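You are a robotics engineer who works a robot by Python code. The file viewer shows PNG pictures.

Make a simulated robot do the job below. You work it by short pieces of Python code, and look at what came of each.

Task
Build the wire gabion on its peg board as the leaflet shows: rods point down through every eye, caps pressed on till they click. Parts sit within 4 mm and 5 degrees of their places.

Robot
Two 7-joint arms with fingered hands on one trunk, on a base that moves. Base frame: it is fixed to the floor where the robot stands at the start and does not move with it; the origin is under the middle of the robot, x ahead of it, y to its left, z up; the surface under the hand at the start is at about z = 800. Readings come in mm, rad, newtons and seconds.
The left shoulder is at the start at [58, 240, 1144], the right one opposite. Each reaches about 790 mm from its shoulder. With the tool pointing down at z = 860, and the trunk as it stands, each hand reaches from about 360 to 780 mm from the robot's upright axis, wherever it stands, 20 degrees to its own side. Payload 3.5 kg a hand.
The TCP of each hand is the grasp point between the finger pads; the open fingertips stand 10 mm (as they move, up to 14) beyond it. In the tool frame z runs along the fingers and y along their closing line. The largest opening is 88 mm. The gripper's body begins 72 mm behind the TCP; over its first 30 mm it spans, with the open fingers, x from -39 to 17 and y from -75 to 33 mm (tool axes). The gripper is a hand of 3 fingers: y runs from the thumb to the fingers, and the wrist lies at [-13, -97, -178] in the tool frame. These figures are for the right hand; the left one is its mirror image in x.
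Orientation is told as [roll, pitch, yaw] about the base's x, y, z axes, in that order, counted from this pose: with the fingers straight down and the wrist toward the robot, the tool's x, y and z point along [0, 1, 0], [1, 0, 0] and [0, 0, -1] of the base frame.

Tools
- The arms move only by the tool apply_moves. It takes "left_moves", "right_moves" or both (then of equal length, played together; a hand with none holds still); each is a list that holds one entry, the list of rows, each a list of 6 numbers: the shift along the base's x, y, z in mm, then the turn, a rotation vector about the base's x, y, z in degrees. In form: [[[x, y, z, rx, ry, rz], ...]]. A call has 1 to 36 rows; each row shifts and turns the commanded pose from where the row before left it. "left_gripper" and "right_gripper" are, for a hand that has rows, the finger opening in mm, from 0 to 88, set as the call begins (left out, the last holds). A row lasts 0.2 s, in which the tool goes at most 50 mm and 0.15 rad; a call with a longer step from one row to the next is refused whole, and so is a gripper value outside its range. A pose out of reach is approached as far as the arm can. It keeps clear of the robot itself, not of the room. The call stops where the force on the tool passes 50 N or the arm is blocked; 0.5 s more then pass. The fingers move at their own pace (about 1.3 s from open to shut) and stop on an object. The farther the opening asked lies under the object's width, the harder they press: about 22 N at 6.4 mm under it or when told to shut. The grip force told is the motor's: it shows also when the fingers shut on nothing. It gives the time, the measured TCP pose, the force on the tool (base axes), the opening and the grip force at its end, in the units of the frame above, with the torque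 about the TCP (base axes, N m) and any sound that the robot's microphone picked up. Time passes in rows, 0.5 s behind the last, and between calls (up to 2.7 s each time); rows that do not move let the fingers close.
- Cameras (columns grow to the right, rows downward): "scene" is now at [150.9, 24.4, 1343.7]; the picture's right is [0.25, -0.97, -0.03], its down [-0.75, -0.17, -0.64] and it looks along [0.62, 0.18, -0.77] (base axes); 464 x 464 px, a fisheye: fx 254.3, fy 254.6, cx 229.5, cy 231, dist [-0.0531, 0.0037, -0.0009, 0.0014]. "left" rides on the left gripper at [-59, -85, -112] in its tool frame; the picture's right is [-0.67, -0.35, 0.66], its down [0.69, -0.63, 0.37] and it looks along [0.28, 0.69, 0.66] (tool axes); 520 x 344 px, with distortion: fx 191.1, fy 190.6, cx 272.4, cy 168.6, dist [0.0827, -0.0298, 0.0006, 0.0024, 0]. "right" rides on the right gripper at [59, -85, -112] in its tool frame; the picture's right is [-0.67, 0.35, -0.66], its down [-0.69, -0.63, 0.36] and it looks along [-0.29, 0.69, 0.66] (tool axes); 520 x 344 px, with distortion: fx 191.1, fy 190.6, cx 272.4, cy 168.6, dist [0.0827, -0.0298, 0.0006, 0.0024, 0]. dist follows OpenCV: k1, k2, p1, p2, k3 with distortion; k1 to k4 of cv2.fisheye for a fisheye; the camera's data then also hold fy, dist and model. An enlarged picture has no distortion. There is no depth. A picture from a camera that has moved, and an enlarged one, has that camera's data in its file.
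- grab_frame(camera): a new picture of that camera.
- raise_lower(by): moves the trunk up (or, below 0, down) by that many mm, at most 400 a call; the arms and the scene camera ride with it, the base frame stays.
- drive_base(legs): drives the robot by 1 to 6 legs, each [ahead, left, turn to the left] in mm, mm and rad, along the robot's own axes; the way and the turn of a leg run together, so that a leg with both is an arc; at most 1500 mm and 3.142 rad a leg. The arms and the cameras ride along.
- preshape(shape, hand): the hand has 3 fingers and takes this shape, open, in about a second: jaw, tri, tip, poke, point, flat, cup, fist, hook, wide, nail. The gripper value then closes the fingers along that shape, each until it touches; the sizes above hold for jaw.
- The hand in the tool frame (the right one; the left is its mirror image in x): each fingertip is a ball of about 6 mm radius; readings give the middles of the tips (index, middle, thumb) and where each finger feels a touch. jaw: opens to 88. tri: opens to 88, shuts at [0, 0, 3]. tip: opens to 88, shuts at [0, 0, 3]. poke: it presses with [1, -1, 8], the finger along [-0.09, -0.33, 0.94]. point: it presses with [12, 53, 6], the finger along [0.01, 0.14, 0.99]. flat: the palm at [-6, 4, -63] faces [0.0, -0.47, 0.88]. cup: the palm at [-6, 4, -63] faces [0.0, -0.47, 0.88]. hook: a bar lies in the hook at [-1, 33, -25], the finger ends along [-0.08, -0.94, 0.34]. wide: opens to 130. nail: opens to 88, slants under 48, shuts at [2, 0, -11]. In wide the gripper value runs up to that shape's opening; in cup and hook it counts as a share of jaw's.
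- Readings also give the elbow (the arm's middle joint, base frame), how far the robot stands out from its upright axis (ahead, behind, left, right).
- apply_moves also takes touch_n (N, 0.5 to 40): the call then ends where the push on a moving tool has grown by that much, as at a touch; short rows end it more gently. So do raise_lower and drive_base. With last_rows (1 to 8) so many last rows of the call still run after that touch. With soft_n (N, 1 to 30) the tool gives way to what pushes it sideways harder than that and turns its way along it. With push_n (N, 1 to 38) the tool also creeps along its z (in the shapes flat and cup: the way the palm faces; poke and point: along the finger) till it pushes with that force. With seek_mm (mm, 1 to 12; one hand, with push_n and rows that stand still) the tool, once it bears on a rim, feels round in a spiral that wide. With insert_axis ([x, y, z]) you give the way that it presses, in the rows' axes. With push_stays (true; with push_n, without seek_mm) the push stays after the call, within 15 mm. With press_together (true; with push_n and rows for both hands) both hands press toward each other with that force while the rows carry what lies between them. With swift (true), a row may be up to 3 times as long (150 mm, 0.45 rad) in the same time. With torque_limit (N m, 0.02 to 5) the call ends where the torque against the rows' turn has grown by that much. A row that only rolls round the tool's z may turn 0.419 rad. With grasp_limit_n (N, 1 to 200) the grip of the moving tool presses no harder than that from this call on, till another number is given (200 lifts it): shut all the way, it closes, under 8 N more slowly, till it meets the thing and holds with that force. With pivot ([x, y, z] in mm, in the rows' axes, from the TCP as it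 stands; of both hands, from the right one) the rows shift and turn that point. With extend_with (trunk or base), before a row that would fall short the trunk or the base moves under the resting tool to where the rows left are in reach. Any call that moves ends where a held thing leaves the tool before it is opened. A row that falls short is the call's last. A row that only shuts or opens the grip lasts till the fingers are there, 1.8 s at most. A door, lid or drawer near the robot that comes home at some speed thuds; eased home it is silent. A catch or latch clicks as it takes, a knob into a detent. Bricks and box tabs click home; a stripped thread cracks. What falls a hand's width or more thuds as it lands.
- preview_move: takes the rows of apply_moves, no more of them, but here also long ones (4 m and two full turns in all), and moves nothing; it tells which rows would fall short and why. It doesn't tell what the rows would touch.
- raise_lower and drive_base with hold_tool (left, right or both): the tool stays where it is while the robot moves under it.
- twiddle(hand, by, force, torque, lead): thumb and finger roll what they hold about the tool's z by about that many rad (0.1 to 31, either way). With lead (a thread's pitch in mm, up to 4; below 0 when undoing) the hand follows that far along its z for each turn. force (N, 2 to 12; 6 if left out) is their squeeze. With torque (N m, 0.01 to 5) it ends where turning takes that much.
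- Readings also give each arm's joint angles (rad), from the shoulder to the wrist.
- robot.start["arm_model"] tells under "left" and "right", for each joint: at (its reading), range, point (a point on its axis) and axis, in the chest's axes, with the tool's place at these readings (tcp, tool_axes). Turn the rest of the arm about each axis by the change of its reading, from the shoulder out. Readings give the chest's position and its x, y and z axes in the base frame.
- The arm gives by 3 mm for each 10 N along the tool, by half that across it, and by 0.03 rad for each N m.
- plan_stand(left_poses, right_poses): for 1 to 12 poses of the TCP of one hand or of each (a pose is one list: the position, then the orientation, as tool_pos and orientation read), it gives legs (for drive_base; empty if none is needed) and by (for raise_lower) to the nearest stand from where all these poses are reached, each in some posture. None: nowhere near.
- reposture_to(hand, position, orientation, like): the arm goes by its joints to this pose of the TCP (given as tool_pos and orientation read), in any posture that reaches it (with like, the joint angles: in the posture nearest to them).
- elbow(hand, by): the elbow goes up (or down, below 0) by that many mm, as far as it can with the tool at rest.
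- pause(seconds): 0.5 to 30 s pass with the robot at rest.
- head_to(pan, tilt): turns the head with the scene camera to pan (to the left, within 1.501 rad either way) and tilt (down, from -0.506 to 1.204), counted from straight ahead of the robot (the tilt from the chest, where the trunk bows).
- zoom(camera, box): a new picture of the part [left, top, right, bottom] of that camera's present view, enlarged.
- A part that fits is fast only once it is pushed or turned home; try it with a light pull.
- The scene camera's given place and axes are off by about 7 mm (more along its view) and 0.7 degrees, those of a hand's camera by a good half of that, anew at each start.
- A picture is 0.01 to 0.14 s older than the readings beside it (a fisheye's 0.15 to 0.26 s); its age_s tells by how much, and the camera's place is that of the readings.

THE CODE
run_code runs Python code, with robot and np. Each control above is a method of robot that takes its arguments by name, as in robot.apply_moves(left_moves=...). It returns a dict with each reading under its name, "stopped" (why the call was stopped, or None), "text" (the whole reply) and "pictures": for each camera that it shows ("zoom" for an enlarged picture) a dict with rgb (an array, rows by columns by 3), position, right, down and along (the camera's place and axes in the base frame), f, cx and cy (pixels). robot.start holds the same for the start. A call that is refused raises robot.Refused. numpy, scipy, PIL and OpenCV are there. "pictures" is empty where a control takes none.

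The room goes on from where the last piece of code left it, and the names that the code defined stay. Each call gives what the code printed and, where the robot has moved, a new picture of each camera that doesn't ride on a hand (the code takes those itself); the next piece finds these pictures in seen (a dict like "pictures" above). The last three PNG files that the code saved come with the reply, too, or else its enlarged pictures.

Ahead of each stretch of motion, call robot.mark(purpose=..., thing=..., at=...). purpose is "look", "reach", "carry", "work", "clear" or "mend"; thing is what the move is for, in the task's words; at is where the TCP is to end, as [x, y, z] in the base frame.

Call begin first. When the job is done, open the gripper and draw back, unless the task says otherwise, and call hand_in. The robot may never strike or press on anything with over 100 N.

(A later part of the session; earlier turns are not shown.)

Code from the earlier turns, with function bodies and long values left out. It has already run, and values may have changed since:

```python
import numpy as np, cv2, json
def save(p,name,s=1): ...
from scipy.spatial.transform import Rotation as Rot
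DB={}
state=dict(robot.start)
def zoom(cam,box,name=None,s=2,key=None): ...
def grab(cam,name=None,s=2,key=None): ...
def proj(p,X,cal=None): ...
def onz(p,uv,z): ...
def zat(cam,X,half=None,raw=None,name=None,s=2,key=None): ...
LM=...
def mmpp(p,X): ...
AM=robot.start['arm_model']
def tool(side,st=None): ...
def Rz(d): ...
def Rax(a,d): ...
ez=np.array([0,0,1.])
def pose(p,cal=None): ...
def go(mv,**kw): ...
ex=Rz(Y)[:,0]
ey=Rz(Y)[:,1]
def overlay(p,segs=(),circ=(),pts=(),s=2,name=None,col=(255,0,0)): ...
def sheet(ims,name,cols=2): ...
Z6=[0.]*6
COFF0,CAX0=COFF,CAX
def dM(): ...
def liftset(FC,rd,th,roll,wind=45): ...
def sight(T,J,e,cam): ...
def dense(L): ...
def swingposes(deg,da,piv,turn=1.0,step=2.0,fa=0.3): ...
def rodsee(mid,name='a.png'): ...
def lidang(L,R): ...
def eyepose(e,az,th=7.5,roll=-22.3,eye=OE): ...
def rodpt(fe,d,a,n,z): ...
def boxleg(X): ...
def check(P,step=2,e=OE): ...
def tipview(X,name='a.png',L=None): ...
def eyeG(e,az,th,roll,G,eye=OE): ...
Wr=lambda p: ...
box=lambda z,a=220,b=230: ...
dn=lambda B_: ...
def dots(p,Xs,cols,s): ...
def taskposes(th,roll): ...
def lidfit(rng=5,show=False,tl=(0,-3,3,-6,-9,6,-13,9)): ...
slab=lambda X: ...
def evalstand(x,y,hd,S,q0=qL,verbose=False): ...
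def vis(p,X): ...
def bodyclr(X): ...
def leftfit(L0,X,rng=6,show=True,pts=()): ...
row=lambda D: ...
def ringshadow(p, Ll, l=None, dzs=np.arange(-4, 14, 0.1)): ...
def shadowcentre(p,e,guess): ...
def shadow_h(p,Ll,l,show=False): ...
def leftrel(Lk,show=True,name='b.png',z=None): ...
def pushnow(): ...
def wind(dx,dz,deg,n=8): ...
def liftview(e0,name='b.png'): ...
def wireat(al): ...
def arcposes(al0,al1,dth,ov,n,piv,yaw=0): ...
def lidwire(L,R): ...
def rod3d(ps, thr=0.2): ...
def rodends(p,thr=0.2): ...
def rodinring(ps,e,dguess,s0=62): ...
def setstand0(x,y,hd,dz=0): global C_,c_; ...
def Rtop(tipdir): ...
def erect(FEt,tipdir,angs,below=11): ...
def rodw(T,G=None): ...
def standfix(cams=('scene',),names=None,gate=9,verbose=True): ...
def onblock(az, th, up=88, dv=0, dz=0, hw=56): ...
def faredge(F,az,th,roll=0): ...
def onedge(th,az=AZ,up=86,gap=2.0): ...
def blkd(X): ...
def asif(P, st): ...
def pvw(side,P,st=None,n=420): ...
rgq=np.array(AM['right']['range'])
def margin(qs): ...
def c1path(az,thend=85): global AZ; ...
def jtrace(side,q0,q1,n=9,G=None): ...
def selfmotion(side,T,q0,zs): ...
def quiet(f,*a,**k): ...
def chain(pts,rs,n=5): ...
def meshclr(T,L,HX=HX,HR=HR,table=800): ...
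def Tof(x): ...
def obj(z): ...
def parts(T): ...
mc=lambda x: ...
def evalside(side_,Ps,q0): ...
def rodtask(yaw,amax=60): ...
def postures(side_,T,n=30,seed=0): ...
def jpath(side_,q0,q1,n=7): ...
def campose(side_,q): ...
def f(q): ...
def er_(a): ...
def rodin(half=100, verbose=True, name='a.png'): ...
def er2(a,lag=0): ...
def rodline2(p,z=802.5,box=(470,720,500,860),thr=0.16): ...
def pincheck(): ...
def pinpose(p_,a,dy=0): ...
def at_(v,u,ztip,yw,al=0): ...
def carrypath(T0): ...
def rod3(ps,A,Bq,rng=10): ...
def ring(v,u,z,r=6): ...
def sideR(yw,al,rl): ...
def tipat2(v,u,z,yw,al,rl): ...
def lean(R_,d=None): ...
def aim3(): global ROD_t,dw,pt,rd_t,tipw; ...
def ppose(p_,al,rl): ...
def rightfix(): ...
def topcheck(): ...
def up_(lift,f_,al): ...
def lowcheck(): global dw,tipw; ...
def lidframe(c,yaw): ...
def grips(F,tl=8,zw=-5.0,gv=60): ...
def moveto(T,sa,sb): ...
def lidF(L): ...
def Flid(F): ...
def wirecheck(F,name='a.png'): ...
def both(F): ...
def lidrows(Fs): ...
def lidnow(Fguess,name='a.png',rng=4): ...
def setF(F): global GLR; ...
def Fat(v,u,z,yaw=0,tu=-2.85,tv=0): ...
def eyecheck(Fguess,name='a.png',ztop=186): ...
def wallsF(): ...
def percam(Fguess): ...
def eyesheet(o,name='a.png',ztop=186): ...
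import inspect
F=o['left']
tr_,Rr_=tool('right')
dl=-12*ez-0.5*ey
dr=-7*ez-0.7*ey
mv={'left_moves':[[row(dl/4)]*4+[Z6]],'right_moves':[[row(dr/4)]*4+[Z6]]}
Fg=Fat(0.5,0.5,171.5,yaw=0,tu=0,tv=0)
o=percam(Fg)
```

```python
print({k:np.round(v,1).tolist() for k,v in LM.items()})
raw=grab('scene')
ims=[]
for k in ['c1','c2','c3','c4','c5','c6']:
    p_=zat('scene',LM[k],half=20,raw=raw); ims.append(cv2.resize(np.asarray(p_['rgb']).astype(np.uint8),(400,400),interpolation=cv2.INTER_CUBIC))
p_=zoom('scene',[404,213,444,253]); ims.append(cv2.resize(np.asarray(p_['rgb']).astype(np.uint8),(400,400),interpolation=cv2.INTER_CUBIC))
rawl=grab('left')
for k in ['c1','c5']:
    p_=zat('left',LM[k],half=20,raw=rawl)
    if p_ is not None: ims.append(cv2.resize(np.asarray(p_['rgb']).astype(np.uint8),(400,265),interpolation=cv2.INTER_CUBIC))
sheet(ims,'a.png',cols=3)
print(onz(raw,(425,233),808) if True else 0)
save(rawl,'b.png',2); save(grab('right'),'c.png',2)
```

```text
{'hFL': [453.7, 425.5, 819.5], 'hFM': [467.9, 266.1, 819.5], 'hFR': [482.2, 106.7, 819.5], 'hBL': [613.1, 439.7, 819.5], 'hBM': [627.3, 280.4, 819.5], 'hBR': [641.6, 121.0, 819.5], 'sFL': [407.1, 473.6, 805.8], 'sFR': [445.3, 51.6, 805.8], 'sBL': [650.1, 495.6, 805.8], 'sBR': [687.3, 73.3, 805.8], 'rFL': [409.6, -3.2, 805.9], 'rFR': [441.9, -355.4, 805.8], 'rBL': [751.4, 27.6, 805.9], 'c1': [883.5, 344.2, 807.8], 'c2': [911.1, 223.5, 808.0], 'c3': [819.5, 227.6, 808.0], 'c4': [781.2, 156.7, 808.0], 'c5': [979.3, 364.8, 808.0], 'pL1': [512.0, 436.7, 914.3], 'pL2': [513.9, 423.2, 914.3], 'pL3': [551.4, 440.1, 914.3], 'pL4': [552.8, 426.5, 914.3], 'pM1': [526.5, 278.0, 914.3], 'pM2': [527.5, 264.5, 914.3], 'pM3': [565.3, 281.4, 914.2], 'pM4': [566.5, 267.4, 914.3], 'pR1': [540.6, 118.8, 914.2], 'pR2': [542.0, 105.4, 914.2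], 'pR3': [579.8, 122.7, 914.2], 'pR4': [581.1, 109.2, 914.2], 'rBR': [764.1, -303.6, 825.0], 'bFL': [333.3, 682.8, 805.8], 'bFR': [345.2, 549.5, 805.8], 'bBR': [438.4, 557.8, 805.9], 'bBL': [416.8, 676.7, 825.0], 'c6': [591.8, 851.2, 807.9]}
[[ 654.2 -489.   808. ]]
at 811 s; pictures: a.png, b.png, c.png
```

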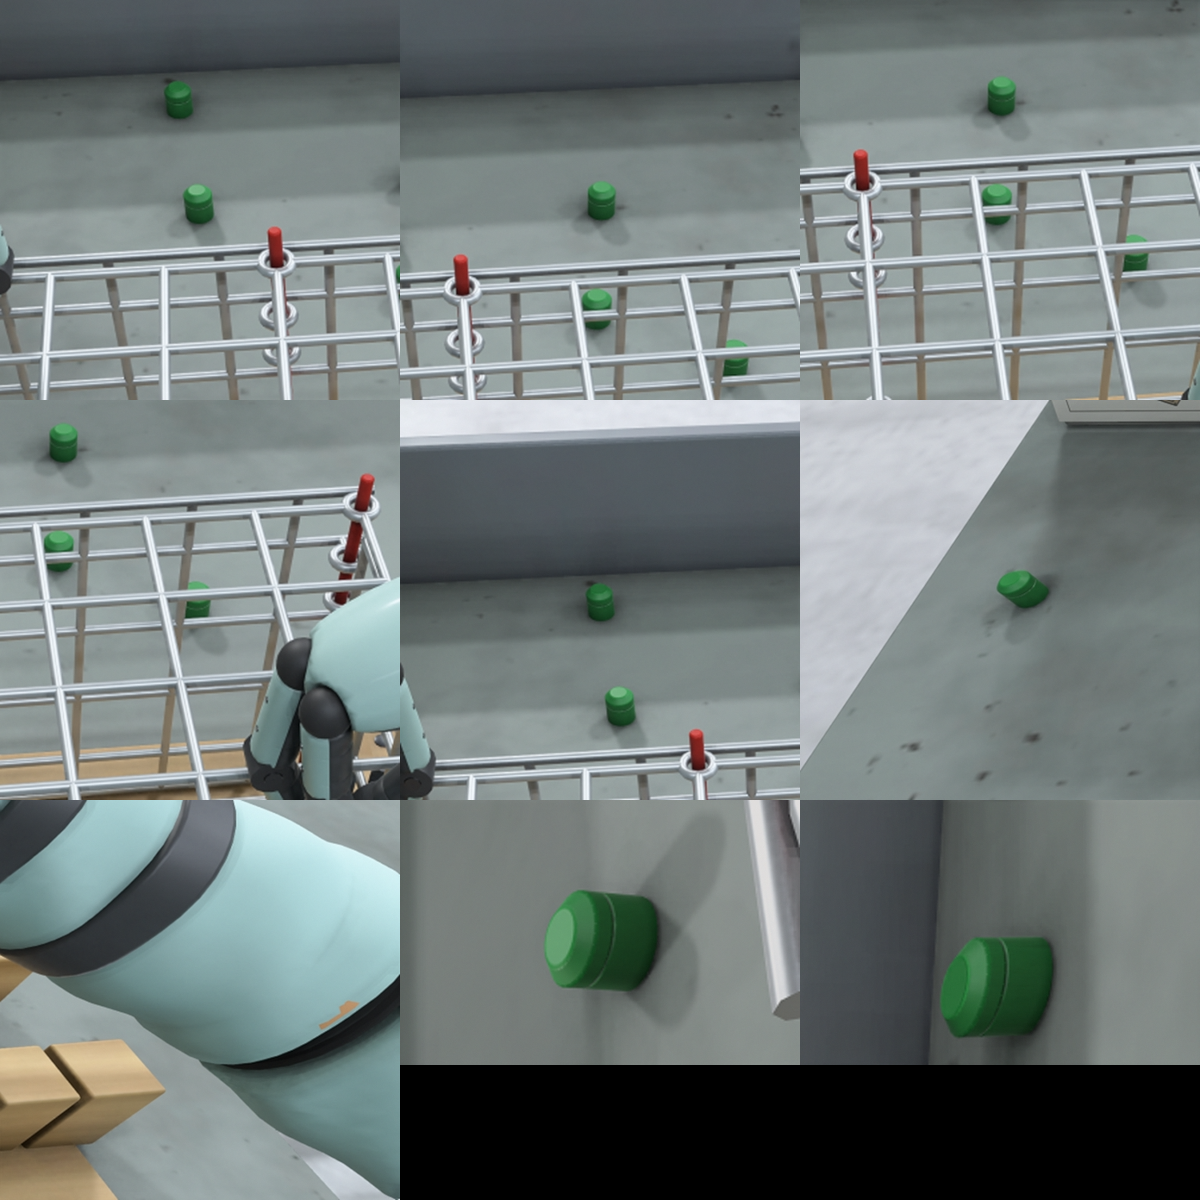

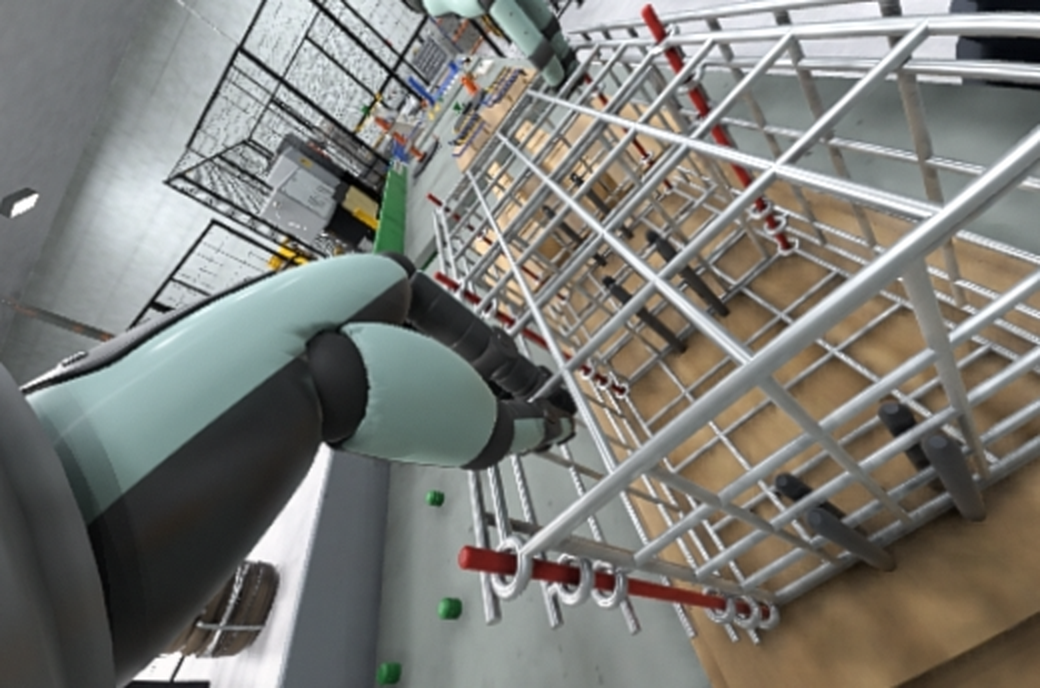

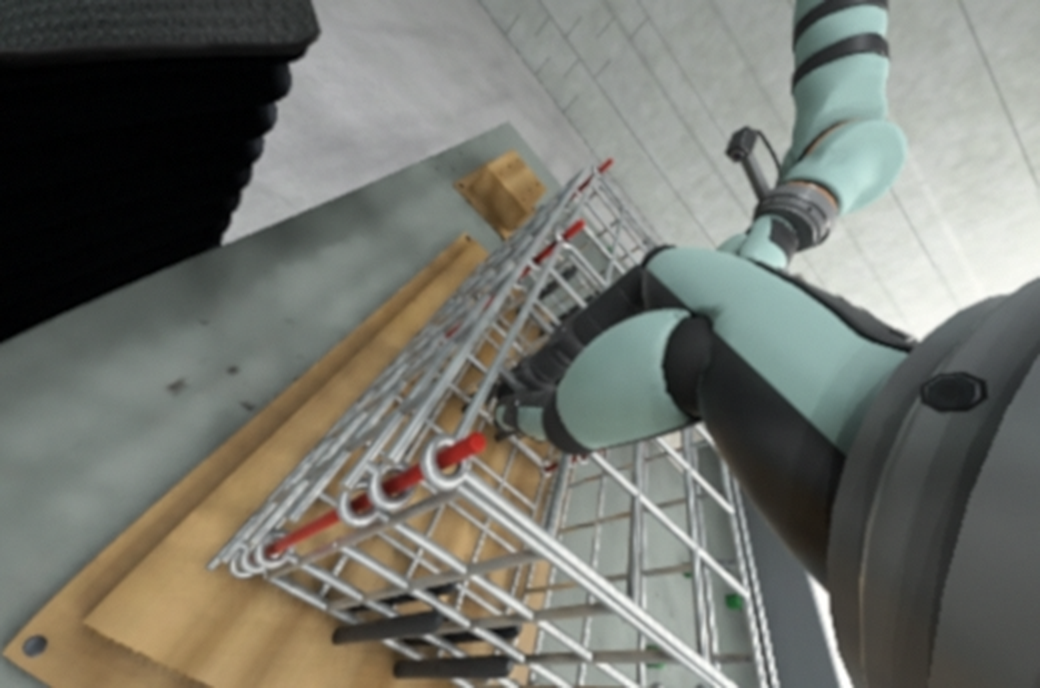

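```python
X=np.array([654,-489,808.])
cands=[]
for k,p in DB.items():
    try:
        Rr_,tr_=pose(p)
        d=(X-tr_)@Rr_
        if d[2]<50: continue
        uv=proj(p,X)[0]; H,W=np.asarray(p['rgb']).shape[:2]
        if 10<uv[0]<W-10 and 10<uv[1]<H-10: cands.append((mmpp(p,X),k,uv))
    except Exception as e: pass
cands.sort(key=lambda c:c[0]); print(len(DB),len(cands),[(round(c[0],2),c[1]) for c in cands[:12]])
ims=[]
for m,k,uv in cands[:12]:
    im=np.asarray(DB[k]['rgb']).astype(np.uint8); h=max(12,int(70/m)); 
    M=np.array([[150/h,0,150-uv[0]*150/h],[0,150/h,150-uv[1]*150/h]]); ims.append(cv2.warpAffine(im,M,(300,300),flags=cv2.INTER_CUBIC))
sheet(ims,'a.png',cols=4)
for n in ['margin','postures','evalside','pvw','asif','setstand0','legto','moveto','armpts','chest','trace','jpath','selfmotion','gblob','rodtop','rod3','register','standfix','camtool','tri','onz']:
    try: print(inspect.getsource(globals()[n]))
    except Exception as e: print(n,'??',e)
```

```text
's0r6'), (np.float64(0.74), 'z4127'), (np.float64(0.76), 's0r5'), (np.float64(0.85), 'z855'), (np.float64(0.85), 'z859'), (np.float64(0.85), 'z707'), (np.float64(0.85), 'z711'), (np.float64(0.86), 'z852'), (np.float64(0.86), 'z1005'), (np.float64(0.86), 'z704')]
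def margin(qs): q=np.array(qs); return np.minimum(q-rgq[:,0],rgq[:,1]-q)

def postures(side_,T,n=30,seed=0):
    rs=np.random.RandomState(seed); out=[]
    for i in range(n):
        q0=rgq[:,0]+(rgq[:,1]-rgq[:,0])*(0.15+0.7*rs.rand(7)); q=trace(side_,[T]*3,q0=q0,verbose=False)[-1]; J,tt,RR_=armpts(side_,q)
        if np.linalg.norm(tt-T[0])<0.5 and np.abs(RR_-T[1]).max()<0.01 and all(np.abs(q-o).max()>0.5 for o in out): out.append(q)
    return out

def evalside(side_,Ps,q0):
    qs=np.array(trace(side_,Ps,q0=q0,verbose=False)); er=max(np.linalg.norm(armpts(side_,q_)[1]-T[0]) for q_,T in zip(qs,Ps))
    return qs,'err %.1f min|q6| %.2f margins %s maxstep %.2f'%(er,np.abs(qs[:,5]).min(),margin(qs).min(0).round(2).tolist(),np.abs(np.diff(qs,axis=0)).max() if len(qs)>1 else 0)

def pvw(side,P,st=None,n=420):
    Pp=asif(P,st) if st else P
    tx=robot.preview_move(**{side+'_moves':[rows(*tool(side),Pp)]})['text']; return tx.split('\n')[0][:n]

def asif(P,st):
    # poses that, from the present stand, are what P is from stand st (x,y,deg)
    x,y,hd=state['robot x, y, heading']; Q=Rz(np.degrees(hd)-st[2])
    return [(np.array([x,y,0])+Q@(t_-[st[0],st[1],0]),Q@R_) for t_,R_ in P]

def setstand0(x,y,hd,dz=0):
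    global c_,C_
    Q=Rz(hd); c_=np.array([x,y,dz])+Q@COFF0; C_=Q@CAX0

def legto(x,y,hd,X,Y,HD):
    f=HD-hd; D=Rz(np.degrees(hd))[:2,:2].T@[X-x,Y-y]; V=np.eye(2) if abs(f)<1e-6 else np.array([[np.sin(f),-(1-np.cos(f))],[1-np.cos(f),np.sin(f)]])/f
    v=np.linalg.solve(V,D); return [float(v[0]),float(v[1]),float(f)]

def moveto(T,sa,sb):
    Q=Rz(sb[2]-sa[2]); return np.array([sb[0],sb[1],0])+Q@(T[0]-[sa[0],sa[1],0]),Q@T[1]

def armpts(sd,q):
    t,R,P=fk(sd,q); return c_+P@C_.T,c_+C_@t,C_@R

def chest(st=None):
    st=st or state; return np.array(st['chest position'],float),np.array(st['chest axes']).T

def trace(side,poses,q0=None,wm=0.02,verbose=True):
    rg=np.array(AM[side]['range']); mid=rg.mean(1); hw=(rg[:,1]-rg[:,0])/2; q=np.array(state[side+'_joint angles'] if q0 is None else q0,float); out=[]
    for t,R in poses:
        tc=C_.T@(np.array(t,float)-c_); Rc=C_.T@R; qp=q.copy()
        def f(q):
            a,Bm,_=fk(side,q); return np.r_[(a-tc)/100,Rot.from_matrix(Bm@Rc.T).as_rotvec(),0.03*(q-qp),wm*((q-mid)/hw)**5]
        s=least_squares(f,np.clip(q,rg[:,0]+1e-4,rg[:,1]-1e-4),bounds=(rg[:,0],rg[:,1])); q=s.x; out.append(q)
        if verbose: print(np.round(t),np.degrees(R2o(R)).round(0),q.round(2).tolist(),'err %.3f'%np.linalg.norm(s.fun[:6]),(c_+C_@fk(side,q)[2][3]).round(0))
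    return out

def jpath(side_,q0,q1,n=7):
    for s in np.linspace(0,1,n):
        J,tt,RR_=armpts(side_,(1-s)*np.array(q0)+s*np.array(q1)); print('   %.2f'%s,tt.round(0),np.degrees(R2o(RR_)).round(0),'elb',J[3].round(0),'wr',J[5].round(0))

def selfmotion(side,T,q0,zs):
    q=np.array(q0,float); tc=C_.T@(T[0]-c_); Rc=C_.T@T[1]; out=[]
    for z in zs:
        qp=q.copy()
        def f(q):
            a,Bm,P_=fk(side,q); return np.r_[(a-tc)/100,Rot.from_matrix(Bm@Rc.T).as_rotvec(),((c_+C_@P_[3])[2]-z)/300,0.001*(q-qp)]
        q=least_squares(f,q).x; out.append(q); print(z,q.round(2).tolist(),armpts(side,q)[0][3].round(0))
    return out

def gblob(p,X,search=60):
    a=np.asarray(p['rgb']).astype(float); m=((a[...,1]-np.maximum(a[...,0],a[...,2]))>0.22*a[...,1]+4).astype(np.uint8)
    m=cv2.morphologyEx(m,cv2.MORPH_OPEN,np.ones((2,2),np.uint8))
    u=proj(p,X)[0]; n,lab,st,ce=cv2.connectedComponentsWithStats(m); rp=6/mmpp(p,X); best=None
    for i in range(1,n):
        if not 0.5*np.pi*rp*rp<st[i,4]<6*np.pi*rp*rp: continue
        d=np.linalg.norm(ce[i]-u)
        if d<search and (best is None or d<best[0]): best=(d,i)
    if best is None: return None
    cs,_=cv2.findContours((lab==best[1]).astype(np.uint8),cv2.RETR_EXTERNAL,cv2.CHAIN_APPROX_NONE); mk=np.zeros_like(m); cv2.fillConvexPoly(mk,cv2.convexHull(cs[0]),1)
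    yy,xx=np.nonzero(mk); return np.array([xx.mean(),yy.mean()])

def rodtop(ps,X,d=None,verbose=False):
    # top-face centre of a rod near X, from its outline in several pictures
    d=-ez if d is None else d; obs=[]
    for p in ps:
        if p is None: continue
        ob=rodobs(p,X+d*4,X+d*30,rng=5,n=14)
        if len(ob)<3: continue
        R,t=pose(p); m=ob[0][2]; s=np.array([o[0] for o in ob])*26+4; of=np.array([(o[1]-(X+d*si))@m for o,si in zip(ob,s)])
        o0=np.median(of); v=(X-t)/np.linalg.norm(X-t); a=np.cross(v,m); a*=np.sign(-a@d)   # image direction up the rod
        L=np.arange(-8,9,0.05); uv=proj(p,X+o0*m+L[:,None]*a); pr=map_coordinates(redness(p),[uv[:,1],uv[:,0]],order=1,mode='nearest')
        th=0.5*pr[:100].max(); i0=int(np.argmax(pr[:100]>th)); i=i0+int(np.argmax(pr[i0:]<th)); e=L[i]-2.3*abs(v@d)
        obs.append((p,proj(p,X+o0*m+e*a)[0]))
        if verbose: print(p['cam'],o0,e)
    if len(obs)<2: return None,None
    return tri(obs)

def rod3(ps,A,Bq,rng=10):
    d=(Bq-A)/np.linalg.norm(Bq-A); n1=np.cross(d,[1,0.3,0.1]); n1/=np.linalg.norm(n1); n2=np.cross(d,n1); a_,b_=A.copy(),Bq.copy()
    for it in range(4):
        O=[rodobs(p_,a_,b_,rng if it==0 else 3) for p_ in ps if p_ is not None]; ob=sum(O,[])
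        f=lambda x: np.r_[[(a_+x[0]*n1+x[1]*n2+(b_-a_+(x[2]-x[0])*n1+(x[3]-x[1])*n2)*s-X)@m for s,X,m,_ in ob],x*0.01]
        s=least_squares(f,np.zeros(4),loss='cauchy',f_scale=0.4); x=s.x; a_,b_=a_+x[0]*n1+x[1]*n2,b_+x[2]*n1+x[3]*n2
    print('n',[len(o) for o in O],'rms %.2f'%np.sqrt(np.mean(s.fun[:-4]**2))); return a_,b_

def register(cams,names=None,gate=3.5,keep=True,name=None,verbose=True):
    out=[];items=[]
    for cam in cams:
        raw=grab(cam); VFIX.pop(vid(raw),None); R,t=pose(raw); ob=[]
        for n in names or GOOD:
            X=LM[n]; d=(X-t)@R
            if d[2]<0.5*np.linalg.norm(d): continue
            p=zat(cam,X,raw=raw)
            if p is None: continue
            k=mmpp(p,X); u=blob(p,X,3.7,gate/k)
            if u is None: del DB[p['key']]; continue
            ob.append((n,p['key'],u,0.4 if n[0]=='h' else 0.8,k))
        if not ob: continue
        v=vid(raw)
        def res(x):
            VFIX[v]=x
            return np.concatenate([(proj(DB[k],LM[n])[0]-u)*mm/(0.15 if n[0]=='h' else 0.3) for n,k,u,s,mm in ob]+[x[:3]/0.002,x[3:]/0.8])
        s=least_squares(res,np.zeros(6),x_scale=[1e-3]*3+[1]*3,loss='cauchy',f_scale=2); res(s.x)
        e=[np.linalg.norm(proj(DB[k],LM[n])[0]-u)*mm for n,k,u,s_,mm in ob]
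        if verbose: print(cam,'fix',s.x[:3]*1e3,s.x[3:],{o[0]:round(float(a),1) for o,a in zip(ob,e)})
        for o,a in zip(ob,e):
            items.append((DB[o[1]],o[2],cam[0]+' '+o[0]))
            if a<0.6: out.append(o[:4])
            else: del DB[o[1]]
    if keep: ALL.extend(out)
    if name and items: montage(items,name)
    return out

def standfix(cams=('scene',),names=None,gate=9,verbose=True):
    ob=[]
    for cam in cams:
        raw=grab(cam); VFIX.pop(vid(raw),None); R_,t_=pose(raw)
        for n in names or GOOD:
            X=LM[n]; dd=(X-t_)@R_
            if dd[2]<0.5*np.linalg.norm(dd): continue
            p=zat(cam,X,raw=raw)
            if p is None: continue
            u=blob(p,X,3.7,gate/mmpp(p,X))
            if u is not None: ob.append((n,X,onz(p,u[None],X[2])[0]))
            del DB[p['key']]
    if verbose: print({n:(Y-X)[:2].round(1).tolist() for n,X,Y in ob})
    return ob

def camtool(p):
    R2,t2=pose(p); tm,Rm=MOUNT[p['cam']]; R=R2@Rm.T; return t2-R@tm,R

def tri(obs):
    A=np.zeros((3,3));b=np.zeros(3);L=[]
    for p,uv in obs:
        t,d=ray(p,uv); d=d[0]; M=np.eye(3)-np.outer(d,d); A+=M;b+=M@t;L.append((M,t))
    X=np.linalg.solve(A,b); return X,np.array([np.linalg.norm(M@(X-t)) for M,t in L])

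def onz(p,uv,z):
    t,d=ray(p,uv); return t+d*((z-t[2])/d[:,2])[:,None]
at 811 s; pictures: a.png
```

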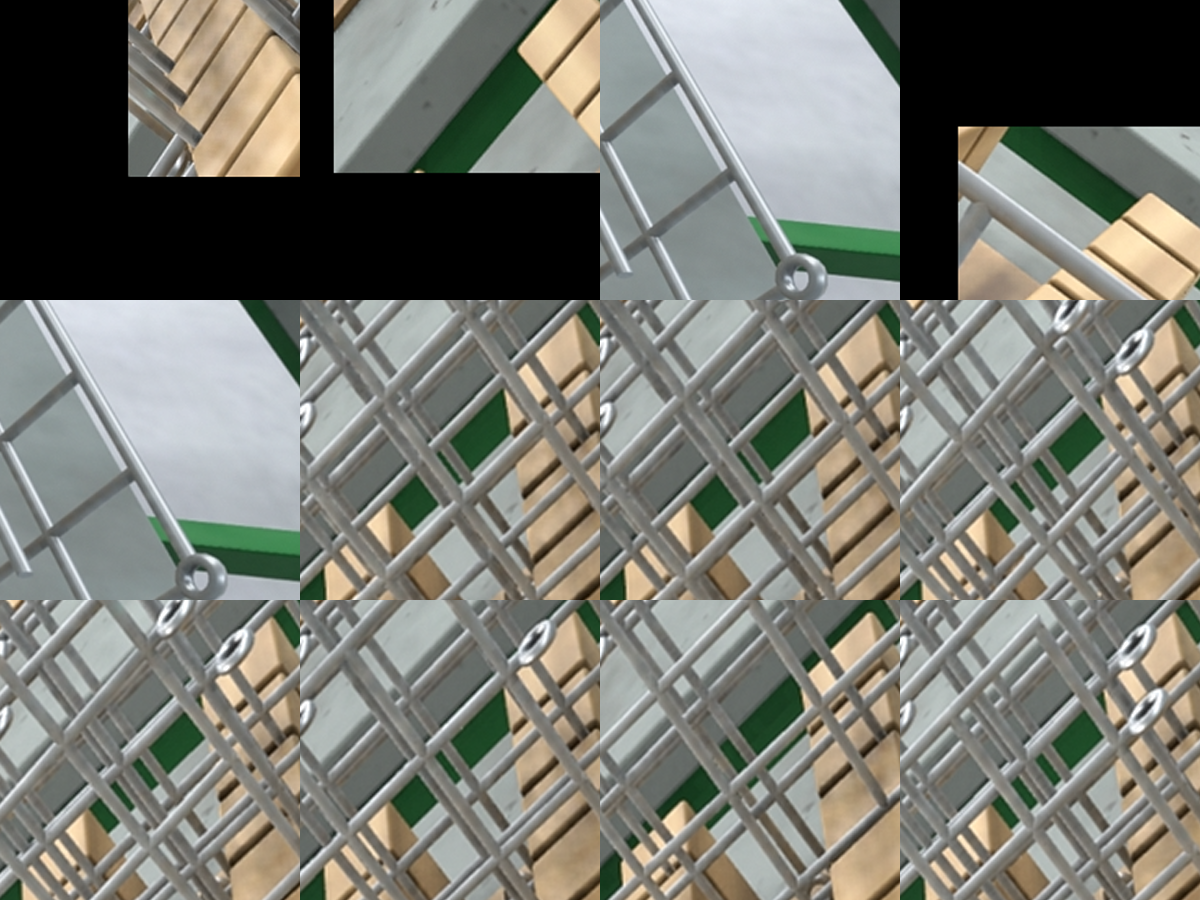

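```python
print([k for k in state])
print({k:state[k] for k in state if 'stands' in k or 'chest' in k or 'heading' in k or 'up' in k})
print(COFF0,CAX0); print(rgq.round(2))
for sd in('left','right'):
    print(sd, np.array(AM[sd]['range']).round(2).tolist()); print(np.array(AM[sd]['point']).round(0).tolist()); print(np.array(AM[sd]['axis']).round(2).tolist())
seenc={}
for k,p in DB.items():
    st=p.get('state')
    if not st or 'chest position' not in st: continue
    x,y,hd=st['robot x, y, heading']; Q=Rz(-np.degrees(hd)); c=Q@(np.array(st['chest position'])-[x,y,0]); A=Q@np.array(st['chest axes']).T
    key=int(round(c[2]/10))
    if key not in seenc: seenc[key]=(c.round(0),np.degrees(Rot.from_matrix(A).as_rotvec()).round(1),[st[k_] for k_ in st if 'stands' in k_])
for k in sorted(seenc): print(seenc[k])
```

```text
['stopped', 'text', 'clock', 'left_tool_pos', 'left_orientation', 'left_ft_force', 'left_wrist_torque', 'left_grip_width', 'left_grasp_force', 'left_shape', 'left_fingertips', 'left_joint angles', 'left_elbow', 'right_tool_pos', 'right_orientation', 'right_ft_force', 'right_wrist_torque', 'right_grip_width', 'right_grasp_force', 'right_shape', 'right_fingertips', 'right_joint angles', 'right_elbow', 'trunk travel left (down, up)', 'robot x, y, heading', 'stands out', 'chest position', 'chest axes', 'head pan, tilt', 'pictures', 'arm_model', 'stand', "left joints allow a turn about the tool's z of", 'left_mean force', 'left_touch', 'right_mean force', 'stopped in row 3 (left hand)', "right joints allow a turn about the tool's z of", 'right_touch', 'stopped in row 8 (left hand)', 'stopped in row 9 (left hand)', 'stopped in row 2 (left hand)', 'heard', 'stopped in row 11 (left hand)', 'right hand out of reach, approached as far as the arm can', 'cut short',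 'stopped in row 8 (right hand)', 'stopped in row 29 (right hand)', 'stopped in row 15 (left hand)', 'stopped in row 19 (left hand)']
{'trunk travel left (down, up)': [-232.0, 222.0], 'robot x, y, heading': [74.5, 238.2, 0.096], 'stands out': [602.0, 264.0, 448.0, 543.0], 'chest position': [85.3, 238.9, 1155.9], 'chest axes': [[0.9863, 0.0954, -0.1343], [-0.0962, 0.9954, 0.0002], [0.1337, 0.0127, 0.9909]]}
[  15.3   -0.4 1156.3] [[ 1.   0.   0.1]
 [ 0.   1.  -0. ]
 [-0.1  0.   1. ]]
[[-1.1  3. ]
 [-0.4  2.6]
 [-2.6  2.6]
 [ 0.   2.5]
 [-2.9  2.9]
 [-2.9  2.9]
 [-3.   3. ]]
left [[-1.15, 2.97], [-0.4, 2.57], [-2.57, 2.57], [0.03, 2.51], [-2.86, 2.86], [-2.86, 2.86], [-3.0, 3.0]]
[[37.0, 171.0, 1.0], [43.0, 238.0, 2.0], [47.0, 328.0, 16.0], [78.0, 532.0, 67.0], [149.0, 500.0, 124.0], [274.0, 384.0, 216.0], [314.0, 384.0, 178.0]]
[[0.0, -0.95, -0.3], [0.96, -0.09, 0.28], [-0.04, -0.99, -0.16], [0.64, 0.09, -0.76], [-0.65, 0.6, -0.48], [-0.92, -0.33, -0.22], [-0.71, -0.0, 0.7]]
right [[-1.15, 2.97], [-0.4, 2.57], [-2.57, 2.57], [0.03, 2.51], [-2.86, 2.86], [-2.86, 2.86], [-3.0, 3.0]]
[[37.0, -175.0, 1.0], [52.0, -232.0, 32.0], [112.0, -250.0, 97.0], [256.0, -264.0, 253.0], [250.0, -169.0, 258.0], [197.0, 15.0, 223.0], [236.0, 15.0, 184.0]]
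[[-0.0, -0.96, 0.29], [0.68, -0.22, -0.7], [0.67, -0.2, 0.71], [-0.74, -0.08, 0.67], [-0.27, 0.95, -0.18], [-0.22, 0.29, -0.93], [0.71, 0.0, -0.7]]
(array([130.,   1., 883.]), array([ 0. , 30.9,  0.1]), [[425.0, 252.0, 546.0, 608.0]])
(array([126.,  -1., 885.]), array([-0. , 30.8,  0.1]), [[426.0, 252.0, 546.0, 597.0]])
(array([  12.,    1., 1147.]), array([-0.1,  8.2, -0. ]), [[481.0, 230.0, 604.0, 322.0]])
(array([  15.,   -0., 1156.]), array([0.1, 7.7, 0. ]), [[523.0, 250.0, 404.0, 734.0]])
at 811 s; pictures: none, as the robot has not moved
```

```python
for k in ['c1','c2','c3','c4','c5','c6']:
    for sd in('left','right'):
        for yaw in(0,):
            P=[list(map(float,LM[k]+[0,0,3]))+[0,0,np.radians(yaw)]]
            try:
                r_=robot.plan_stand(**{sd+'_poses':P}); print(k,sd,yaw,r_['text'][:260].replace('\n',' | '))
            except Exception as e: print(k,sd,e)
```

```text
c1 left 0 legs: [[150.0, -75.0, 0.0]] | by: -100.0
c1 right 0 legs: [[150.0, 0.0, 0.0], [0.0, 0.0, 0.262]] | by: -100.0
c2 left 0 legs: [[150.0, -75.0, 0.0], [0.0, 0.0, -0.262]] | by: -100.0
c2 right 0 legs: [[150.0, 0.0, 0.0], [0.0, 0.0, 0.262]] | by: -100.0
c3 left 0 legs: [[150.0, -75.0, 0.0]] | by: -100.0
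c3 right 0 legs: [[75.0, 75.0, 0.0]] | by: -100.0
c4 left 0 legs: [[75.0, -150.0, 0.0]] | by: -100.0
c4 right 0 legs: [] | by: -200.0
c5 left 0 legs: [[150.0, 0.0, 0.0], [0.0, 0.0, -0.524]] | by: -100.0
c5 right 0 legs: [[150.0, 75.0, 0.0], [0.0, 0.0, 0.524]] | by: -100.0
c6 left 0 legs: [] | by: -200.0
c6 right 0 legs: [[75.0, 300.0, 0.0], [0.0, 0.0, 0.524]] | by: -100.0
at 811 s; pictures: scene
```

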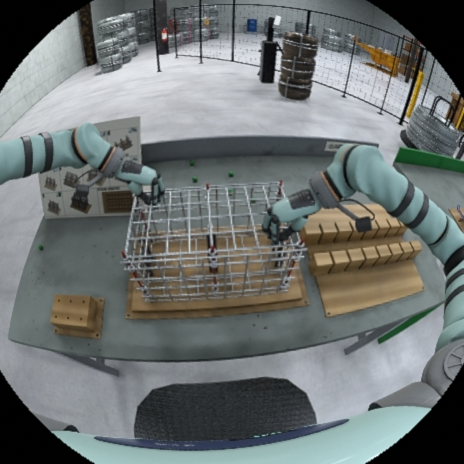

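```python
c1_=[];c2_=[]
for k,p in DB.items():
    st=p.get('state')
    if not st or 'robot x, y, heading' not in st: continue
    try:
        x,y,hd=st['robot x, y, heading']; Rr_,tr_=pose(p); H,W=np.asarray(p['rgb']).shape[:2]
        fov=W/p['f']
        if fov<1.2: continue
        for L,X in((c1_,np.array([x,y,0])+Rz(np.degrees(hd))@[60,0,760.]),(c2_,np.array([420,300,300.]))):
            d=(X-tr_)@Rr_
            if d[2]<0.45*np.linalg.norm(d): continue
            if L is c2_ and tr_[2]>1150 and p['cam']!='scene': continue
            uv=proj(p,X)[0]
            if 10<uv[0]<W-10 and 10<uv[1]<H-10: L.append((k,p['cam'],tr_.round(0).tolist(),st['stand']))
    except Exception as e: pass
print(len(c1_),c1_[:40]); print(len(c2_),[c for c in c2_ if c[2][2]<1200][:40])
```

```text
17 [('s0', 'scene', [150.0, 27.0, 1345.0], 0), ('s0base', 'scene', [150.0, 27.0, 1345.0], 0), ('r2', 'right', [516.0, -224.0, 1232.0], 1), ('z2110', 'right', [491.0, 202.0, 1116.0], 1), ('z2134', 'right', [522.0, 197.0, 1098.0], 1), ('z2159', 'right', [529.0, 196.0, 1095.0], 1), ('z2163', 'right', [529.0, 196.0, 1095.0], 1), ('z2185', 'right', [531.0, 199.0, 1098.0], 1), ('z2227', 'right', [530.0, 198.0, 1097.0], 1), ('z2371', 'right', [530.0, 198.0, 1096.0], 1), ('z2664', 'right', [530.0, 198.0, 1096.0], 1), ('z2690', 'right', [530.0, 199.0, 1094.0], 1), ('z2865', 'right', [531.0, 198.0, 1094.0], 1), ('z2890', 'right', [531.0, 198.0, 1094.0], 1), ('z2913', 'right', [529.0, 200.0, 1128.0], 1), ('fl0', 'scene', [239.0, 203.0, 1353.0], 1), ('z3308', 'right', [570.0, -417.0, 1244.0], 2)]
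38 [('z161', 'left', [422.0, 373.0, 1030.0], 1), ('z205', 'left', [423.0, 374.0, 1028.0], 1), ('z252', 'left', [422.0, 372.0, 995.0], 1), ('z293', 'left', [420.0, 373.0, 925.0], 1), ('z297', 'left', [436.0, 388.0, 935.0], 1), ('z341', 'left', [457.0, 406.0, 934.0], 1), ('z345', 'left', [459.0, 405.0, 940.0], 1), ('z389', 'left', [459.0, 405.0, 940.0], 1), ('z502', 'right', [543.0, -153.0, 1103.0], 1), ('z505', 'right', [542.0, -153.0, 1105.0], 1), ('z703', 'right', [545.0, -202.0, 1102.0], 1), ('z706', 'right', [545.0, -202.0, 1103.0], 1), ('z710', 'right', [544.0, -204.0, 1103.0], 1), ('z848', 'right', [552.0, -249.0, 1103.0], 1), ('z851', 'right', [552.0, -249.0, 1103.0], 1), ('z854', 'right', [550.0, -250.0, 1105.0], 1), ('z858', 'right', [550.0, -250.0, 1105.0], 1), ('z945', 'right', [526.0, 22.0, 1103.0], 1), ('z974', 'right', [526.0, 22.0, 1099.0], 1), ('z1257', 'left', [316.0, 597.0, 1129.0], 1), ('z2110', 'right', [491.0, 202.0, 1116.0], 1), ('z2134', 'right', [522.0, 197.0, 1098.0], 1), ('z2159', 'right', [529.0, 196.0, 1095.0], 1), ('z2163', 'right', [529.0, 196.0, 1095.0], 1), ('z2185', 'right', [531.0, 199.0, 1098.0], 1), ('z2227', 'right', [530.0, 198.0, 1097.0], 1), ('z2371', 'right', [530.0, 198.0, 1096.0], 1), ('z2664', 'right', [530.0, 198.0, 1096.0], 1), ('z2690', 'right', [530.0, 199.0, 1094.0], 1), ('z2865', 'right', [531.0, 198.0, 1094.0], 1), ('z2913', 'right', [529.0, 200.0, 1128.0], 1), ('z4331', 'left', [365.0, 863.0, 964.0], 10), ('z4335', 'left', [365.0, 863.0, 937.0], 10), ('z4339', 'left', [365.0, 862.0, 953.0], 10), ('z4343', 'left', [442.0, 852.0, 1137.0], 10)]
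at 811 s; pictures: none, as the robot has not moved
```

```python
ims=[]
for k in ['r2','z2110','z3308','z1257','s0base','fl0']:
    im=np.asarray(DB[k]['rgb']).astype(np.uint8); ims.append(cv2.resize(im,(650,int(650*im.shape[0]/im.shape[1]))))
sheet(ims[:4],'a.png',cols=2); sheet(ims[4:],'b.png',cols=2)
print([k for k in DB if not k.startswith('z')])
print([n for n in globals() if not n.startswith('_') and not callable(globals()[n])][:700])
```

```text
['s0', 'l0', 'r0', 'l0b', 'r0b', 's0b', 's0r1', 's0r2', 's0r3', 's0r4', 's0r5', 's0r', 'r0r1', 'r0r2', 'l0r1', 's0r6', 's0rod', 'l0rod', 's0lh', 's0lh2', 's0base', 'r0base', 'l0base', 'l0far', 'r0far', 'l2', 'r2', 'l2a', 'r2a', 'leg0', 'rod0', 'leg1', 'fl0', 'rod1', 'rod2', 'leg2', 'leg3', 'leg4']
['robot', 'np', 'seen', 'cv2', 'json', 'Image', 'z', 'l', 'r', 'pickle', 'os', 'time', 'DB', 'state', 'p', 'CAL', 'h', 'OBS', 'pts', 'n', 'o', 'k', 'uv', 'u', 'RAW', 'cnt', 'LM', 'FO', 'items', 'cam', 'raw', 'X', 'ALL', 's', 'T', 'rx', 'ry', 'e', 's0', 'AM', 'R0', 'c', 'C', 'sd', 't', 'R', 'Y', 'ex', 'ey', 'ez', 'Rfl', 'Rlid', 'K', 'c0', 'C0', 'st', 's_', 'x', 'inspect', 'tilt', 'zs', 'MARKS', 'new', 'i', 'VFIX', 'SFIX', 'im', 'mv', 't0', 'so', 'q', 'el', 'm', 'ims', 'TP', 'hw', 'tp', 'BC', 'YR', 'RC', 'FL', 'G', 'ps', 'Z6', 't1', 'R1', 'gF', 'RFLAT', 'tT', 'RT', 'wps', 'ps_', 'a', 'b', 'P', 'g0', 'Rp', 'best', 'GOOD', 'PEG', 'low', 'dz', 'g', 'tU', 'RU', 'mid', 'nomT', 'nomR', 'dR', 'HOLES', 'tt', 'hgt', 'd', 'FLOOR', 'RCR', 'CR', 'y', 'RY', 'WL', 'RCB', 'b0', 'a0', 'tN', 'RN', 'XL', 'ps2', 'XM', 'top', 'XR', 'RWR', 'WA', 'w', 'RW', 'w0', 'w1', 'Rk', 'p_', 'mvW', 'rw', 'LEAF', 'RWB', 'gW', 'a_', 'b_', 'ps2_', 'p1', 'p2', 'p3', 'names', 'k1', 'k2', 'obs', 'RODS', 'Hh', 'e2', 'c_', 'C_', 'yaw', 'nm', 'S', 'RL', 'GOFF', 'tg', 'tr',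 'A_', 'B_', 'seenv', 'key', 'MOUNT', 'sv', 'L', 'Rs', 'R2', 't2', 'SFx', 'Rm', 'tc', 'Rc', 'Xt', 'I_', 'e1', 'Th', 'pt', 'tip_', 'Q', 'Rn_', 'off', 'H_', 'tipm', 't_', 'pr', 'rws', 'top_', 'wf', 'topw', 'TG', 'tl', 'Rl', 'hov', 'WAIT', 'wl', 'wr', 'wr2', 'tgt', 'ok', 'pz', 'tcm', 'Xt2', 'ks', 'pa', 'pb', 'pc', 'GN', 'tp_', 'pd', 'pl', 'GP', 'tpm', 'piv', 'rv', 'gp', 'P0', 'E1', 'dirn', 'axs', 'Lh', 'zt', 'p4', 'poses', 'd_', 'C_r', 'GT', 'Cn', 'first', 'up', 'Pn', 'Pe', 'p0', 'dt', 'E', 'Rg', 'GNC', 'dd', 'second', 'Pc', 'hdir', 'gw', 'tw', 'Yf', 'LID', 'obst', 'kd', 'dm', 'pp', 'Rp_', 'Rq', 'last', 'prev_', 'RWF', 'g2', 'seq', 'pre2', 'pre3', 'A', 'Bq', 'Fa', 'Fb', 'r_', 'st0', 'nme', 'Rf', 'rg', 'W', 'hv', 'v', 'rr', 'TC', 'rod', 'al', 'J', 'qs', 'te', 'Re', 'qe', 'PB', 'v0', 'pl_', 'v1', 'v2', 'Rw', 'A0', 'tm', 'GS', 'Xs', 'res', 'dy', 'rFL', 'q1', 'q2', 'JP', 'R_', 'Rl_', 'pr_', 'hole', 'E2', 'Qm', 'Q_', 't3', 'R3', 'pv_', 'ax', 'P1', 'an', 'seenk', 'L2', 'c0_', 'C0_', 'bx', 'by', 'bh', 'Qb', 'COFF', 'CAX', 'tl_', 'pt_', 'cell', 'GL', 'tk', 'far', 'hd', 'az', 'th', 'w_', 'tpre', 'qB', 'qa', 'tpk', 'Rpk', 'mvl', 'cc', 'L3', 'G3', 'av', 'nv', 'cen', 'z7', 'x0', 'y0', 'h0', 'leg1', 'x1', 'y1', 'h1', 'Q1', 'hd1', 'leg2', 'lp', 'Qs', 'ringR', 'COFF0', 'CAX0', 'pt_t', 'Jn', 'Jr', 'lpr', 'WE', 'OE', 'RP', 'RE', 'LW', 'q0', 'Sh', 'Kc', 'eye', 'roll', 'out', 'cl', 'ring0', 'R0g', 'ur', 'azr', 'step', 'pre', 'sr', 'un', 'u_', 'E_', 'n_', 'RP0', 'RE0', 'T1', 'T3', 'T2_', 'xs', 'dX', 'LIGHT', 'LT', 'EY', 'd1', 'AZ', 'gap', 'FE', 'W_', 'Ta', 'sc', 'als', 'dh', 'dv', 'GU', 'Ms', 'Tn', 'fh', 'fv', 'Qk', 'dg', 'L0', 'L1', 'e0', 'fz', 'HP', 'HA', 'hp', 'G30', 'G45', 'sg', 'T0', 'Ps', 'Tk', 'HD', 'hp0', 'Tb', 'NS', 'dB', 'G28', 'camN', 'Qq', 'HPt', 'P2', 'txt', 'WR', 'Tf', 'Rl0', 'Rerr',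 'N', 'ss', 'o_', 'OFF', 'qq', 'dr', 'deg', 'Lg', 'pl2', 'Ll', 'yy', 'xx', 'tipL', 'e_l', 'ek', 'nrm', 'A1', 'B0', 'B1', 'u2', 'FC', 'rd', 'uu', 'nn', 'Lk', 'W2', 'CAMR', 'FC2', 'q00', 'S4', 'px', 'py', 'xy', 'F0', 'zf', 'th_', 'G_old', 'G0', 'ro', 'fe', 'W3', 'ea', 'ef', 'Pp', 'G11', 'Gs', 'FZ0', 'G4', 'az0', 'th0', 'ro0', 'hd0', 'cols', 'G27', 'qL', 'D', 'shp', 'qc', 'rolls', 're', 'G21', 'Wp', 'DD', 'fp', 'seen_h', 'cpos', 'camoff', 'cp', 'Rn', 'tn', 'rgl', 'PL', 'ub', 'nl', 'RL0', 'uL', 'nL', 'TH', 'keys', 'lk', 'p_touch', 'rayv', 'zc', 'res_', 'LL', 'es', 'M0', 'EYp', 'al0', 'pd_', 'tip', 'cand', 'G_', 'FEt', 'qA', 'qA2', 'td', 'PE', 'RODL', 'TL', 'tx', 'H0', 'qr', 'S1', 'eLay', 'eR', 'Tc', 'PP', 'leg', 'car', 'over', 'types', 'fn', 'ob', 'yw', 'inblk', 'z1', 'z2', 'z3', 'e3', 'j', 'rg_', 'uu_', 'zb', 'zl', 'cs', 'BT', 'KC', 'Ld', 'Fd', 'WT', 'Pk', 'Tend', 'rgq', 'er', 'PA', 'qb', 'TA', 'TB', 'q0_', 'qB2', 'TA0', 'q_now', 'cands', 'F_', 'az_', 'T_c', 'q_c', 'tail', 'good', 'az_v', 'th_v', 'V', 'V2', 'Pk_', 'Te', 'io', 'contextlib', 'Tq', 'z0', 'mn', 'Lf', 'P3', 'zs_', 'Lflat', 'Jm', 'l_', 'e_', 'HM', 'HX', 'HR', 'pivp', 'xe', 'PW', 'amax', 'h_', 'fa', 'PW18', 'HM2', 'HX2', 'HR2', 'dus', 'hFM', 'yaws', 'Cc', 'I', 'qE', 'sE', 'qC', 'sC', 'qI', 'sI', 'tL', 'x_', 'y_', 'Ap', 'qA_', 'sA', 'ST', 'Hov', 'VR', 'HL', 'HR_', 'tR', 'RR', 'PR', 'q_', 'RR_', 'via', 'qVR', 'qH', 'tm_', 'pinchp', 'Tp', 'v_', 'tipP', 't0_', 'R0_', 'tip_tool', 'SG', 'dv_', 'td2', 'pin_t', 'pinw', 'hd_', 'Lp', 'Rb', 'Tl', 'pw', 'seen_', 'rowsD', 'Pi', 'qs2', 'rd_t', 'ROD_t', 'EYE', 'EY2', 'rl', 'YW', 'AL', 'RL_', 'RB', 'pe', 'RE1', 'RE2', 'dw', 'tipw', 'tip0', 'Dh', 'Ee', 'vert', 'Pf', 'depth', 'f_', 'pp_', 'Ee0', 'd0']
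at 811 s; pictures: a.png, b.png
```

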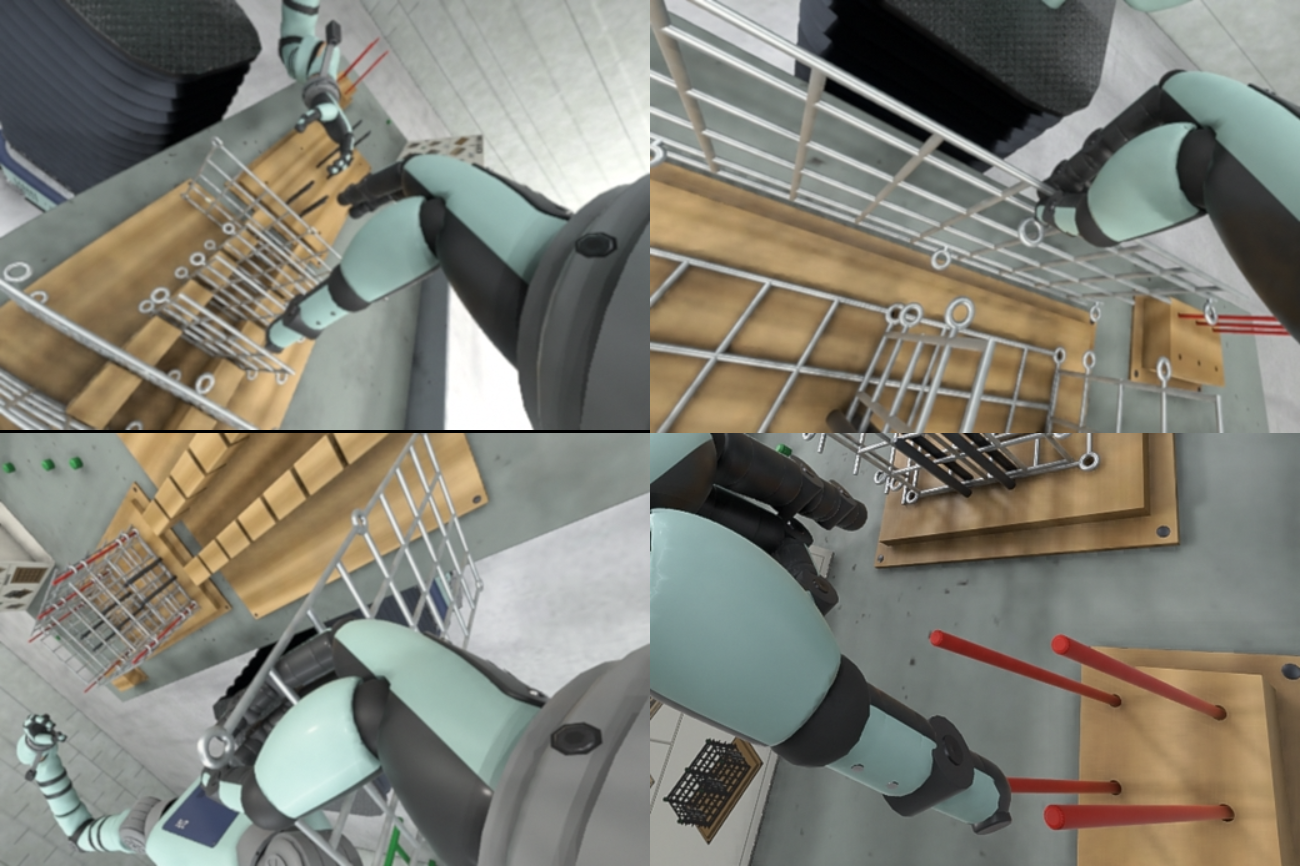

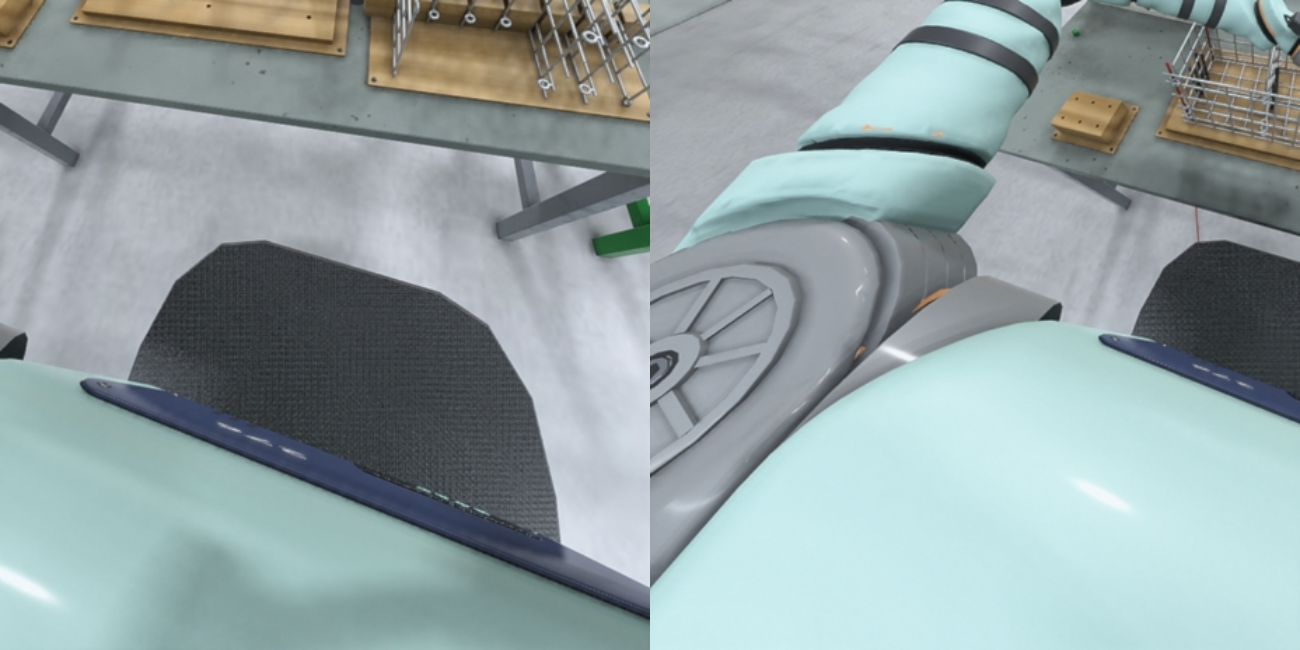

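```python
raw=grab('scene'); 
uv=np.array([(270,878),(268,845),(275,815),(295,795),(322,775),(350,767),(500,758),(527,755),(560,765),(595,780),(618,803),(632,850),(633,880)])/2.
x,y,hd=state['robot x, y, heading']; Q=Rz(np.degrees(hd))
ims=[]
for key in ['now','r2','z2110','z3308']:
    p_=grab('right') if key=='now' else DB[key]
    xs_,ys_,hs_=p_['state']['robot x, y, heading']; Qk=Rz(np.degrees(hs_))
    im=None; base=dict(p_)
    for z_,col in((750,(255,0,0)),(800,(255,255,0)),(850,(0,255,0)),(900,(0,255,255))):
        Pr=(onz(raw,uv,z_)-[x,y,0])@Q
        if key=='now': print(z_,Pr[:,:2].round(0).tolist())
        Pw=Pr@Qk.T+[xs_,ys_,0]
        if im is None: im=overlay(p_,s=1.3)
        cv2.polylines(im,[np.round(proj(p_,Pw)*1.3).astype(np.int32)],False,col,1,cv2.LINE_AA)
    ims.append(im)
sheet(ims,'a.png',cols=2)
```

```text
750 [[42.0, 214.0], [87.0, 213.0], [129.0, 201.0], [157.0, 174.0], [185.0, 140.0], [195.0, 106.0], [194.0, -68.0], [193.0, -99.0], [173.0, -135.0], [145.0, -174.0], [108.0, -197.0], [39.0, -205.0], [-3.0, -201.0]]
800 [[50.0, 196.0], [92.0, 195.0], [130.0, 184.0], [156.0, 159.0], [182.0, 128.0], [191.0, 96.0], [190.0, -62.0], [189.0, -91.0], [171.0, -125.0], [145.0, -160.0], [111.0, -181.0], [48.0, -188.0], [10.0, -184.0]]
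850 [[59.0, 178.0], [97.0, 177.0], [132.0, 167.0], [156.0, 144.0], [178.0, 116.0], [187.0, 87.0], [186.0, -57.0], [185.0, -83.0], [169.0, -114.0], [145.0, -146.0], [114.0, -165.0], [57.0, -172.0], [22.0, -168.0]]
900 [[68.0, 160.0], [102.0, 158.0], [133.0, 150.0], [155.0, 129.0], [175.0, 103.0], [183.0, 78.0], [182.0, -52.0], [181.0, -76.0], [167.0, -103.0], [145.0, -132.0], [117.0, -149.0], [66.0, -155.0], [34.0, -152.0]]
at 811 s; pictures: a.png
```

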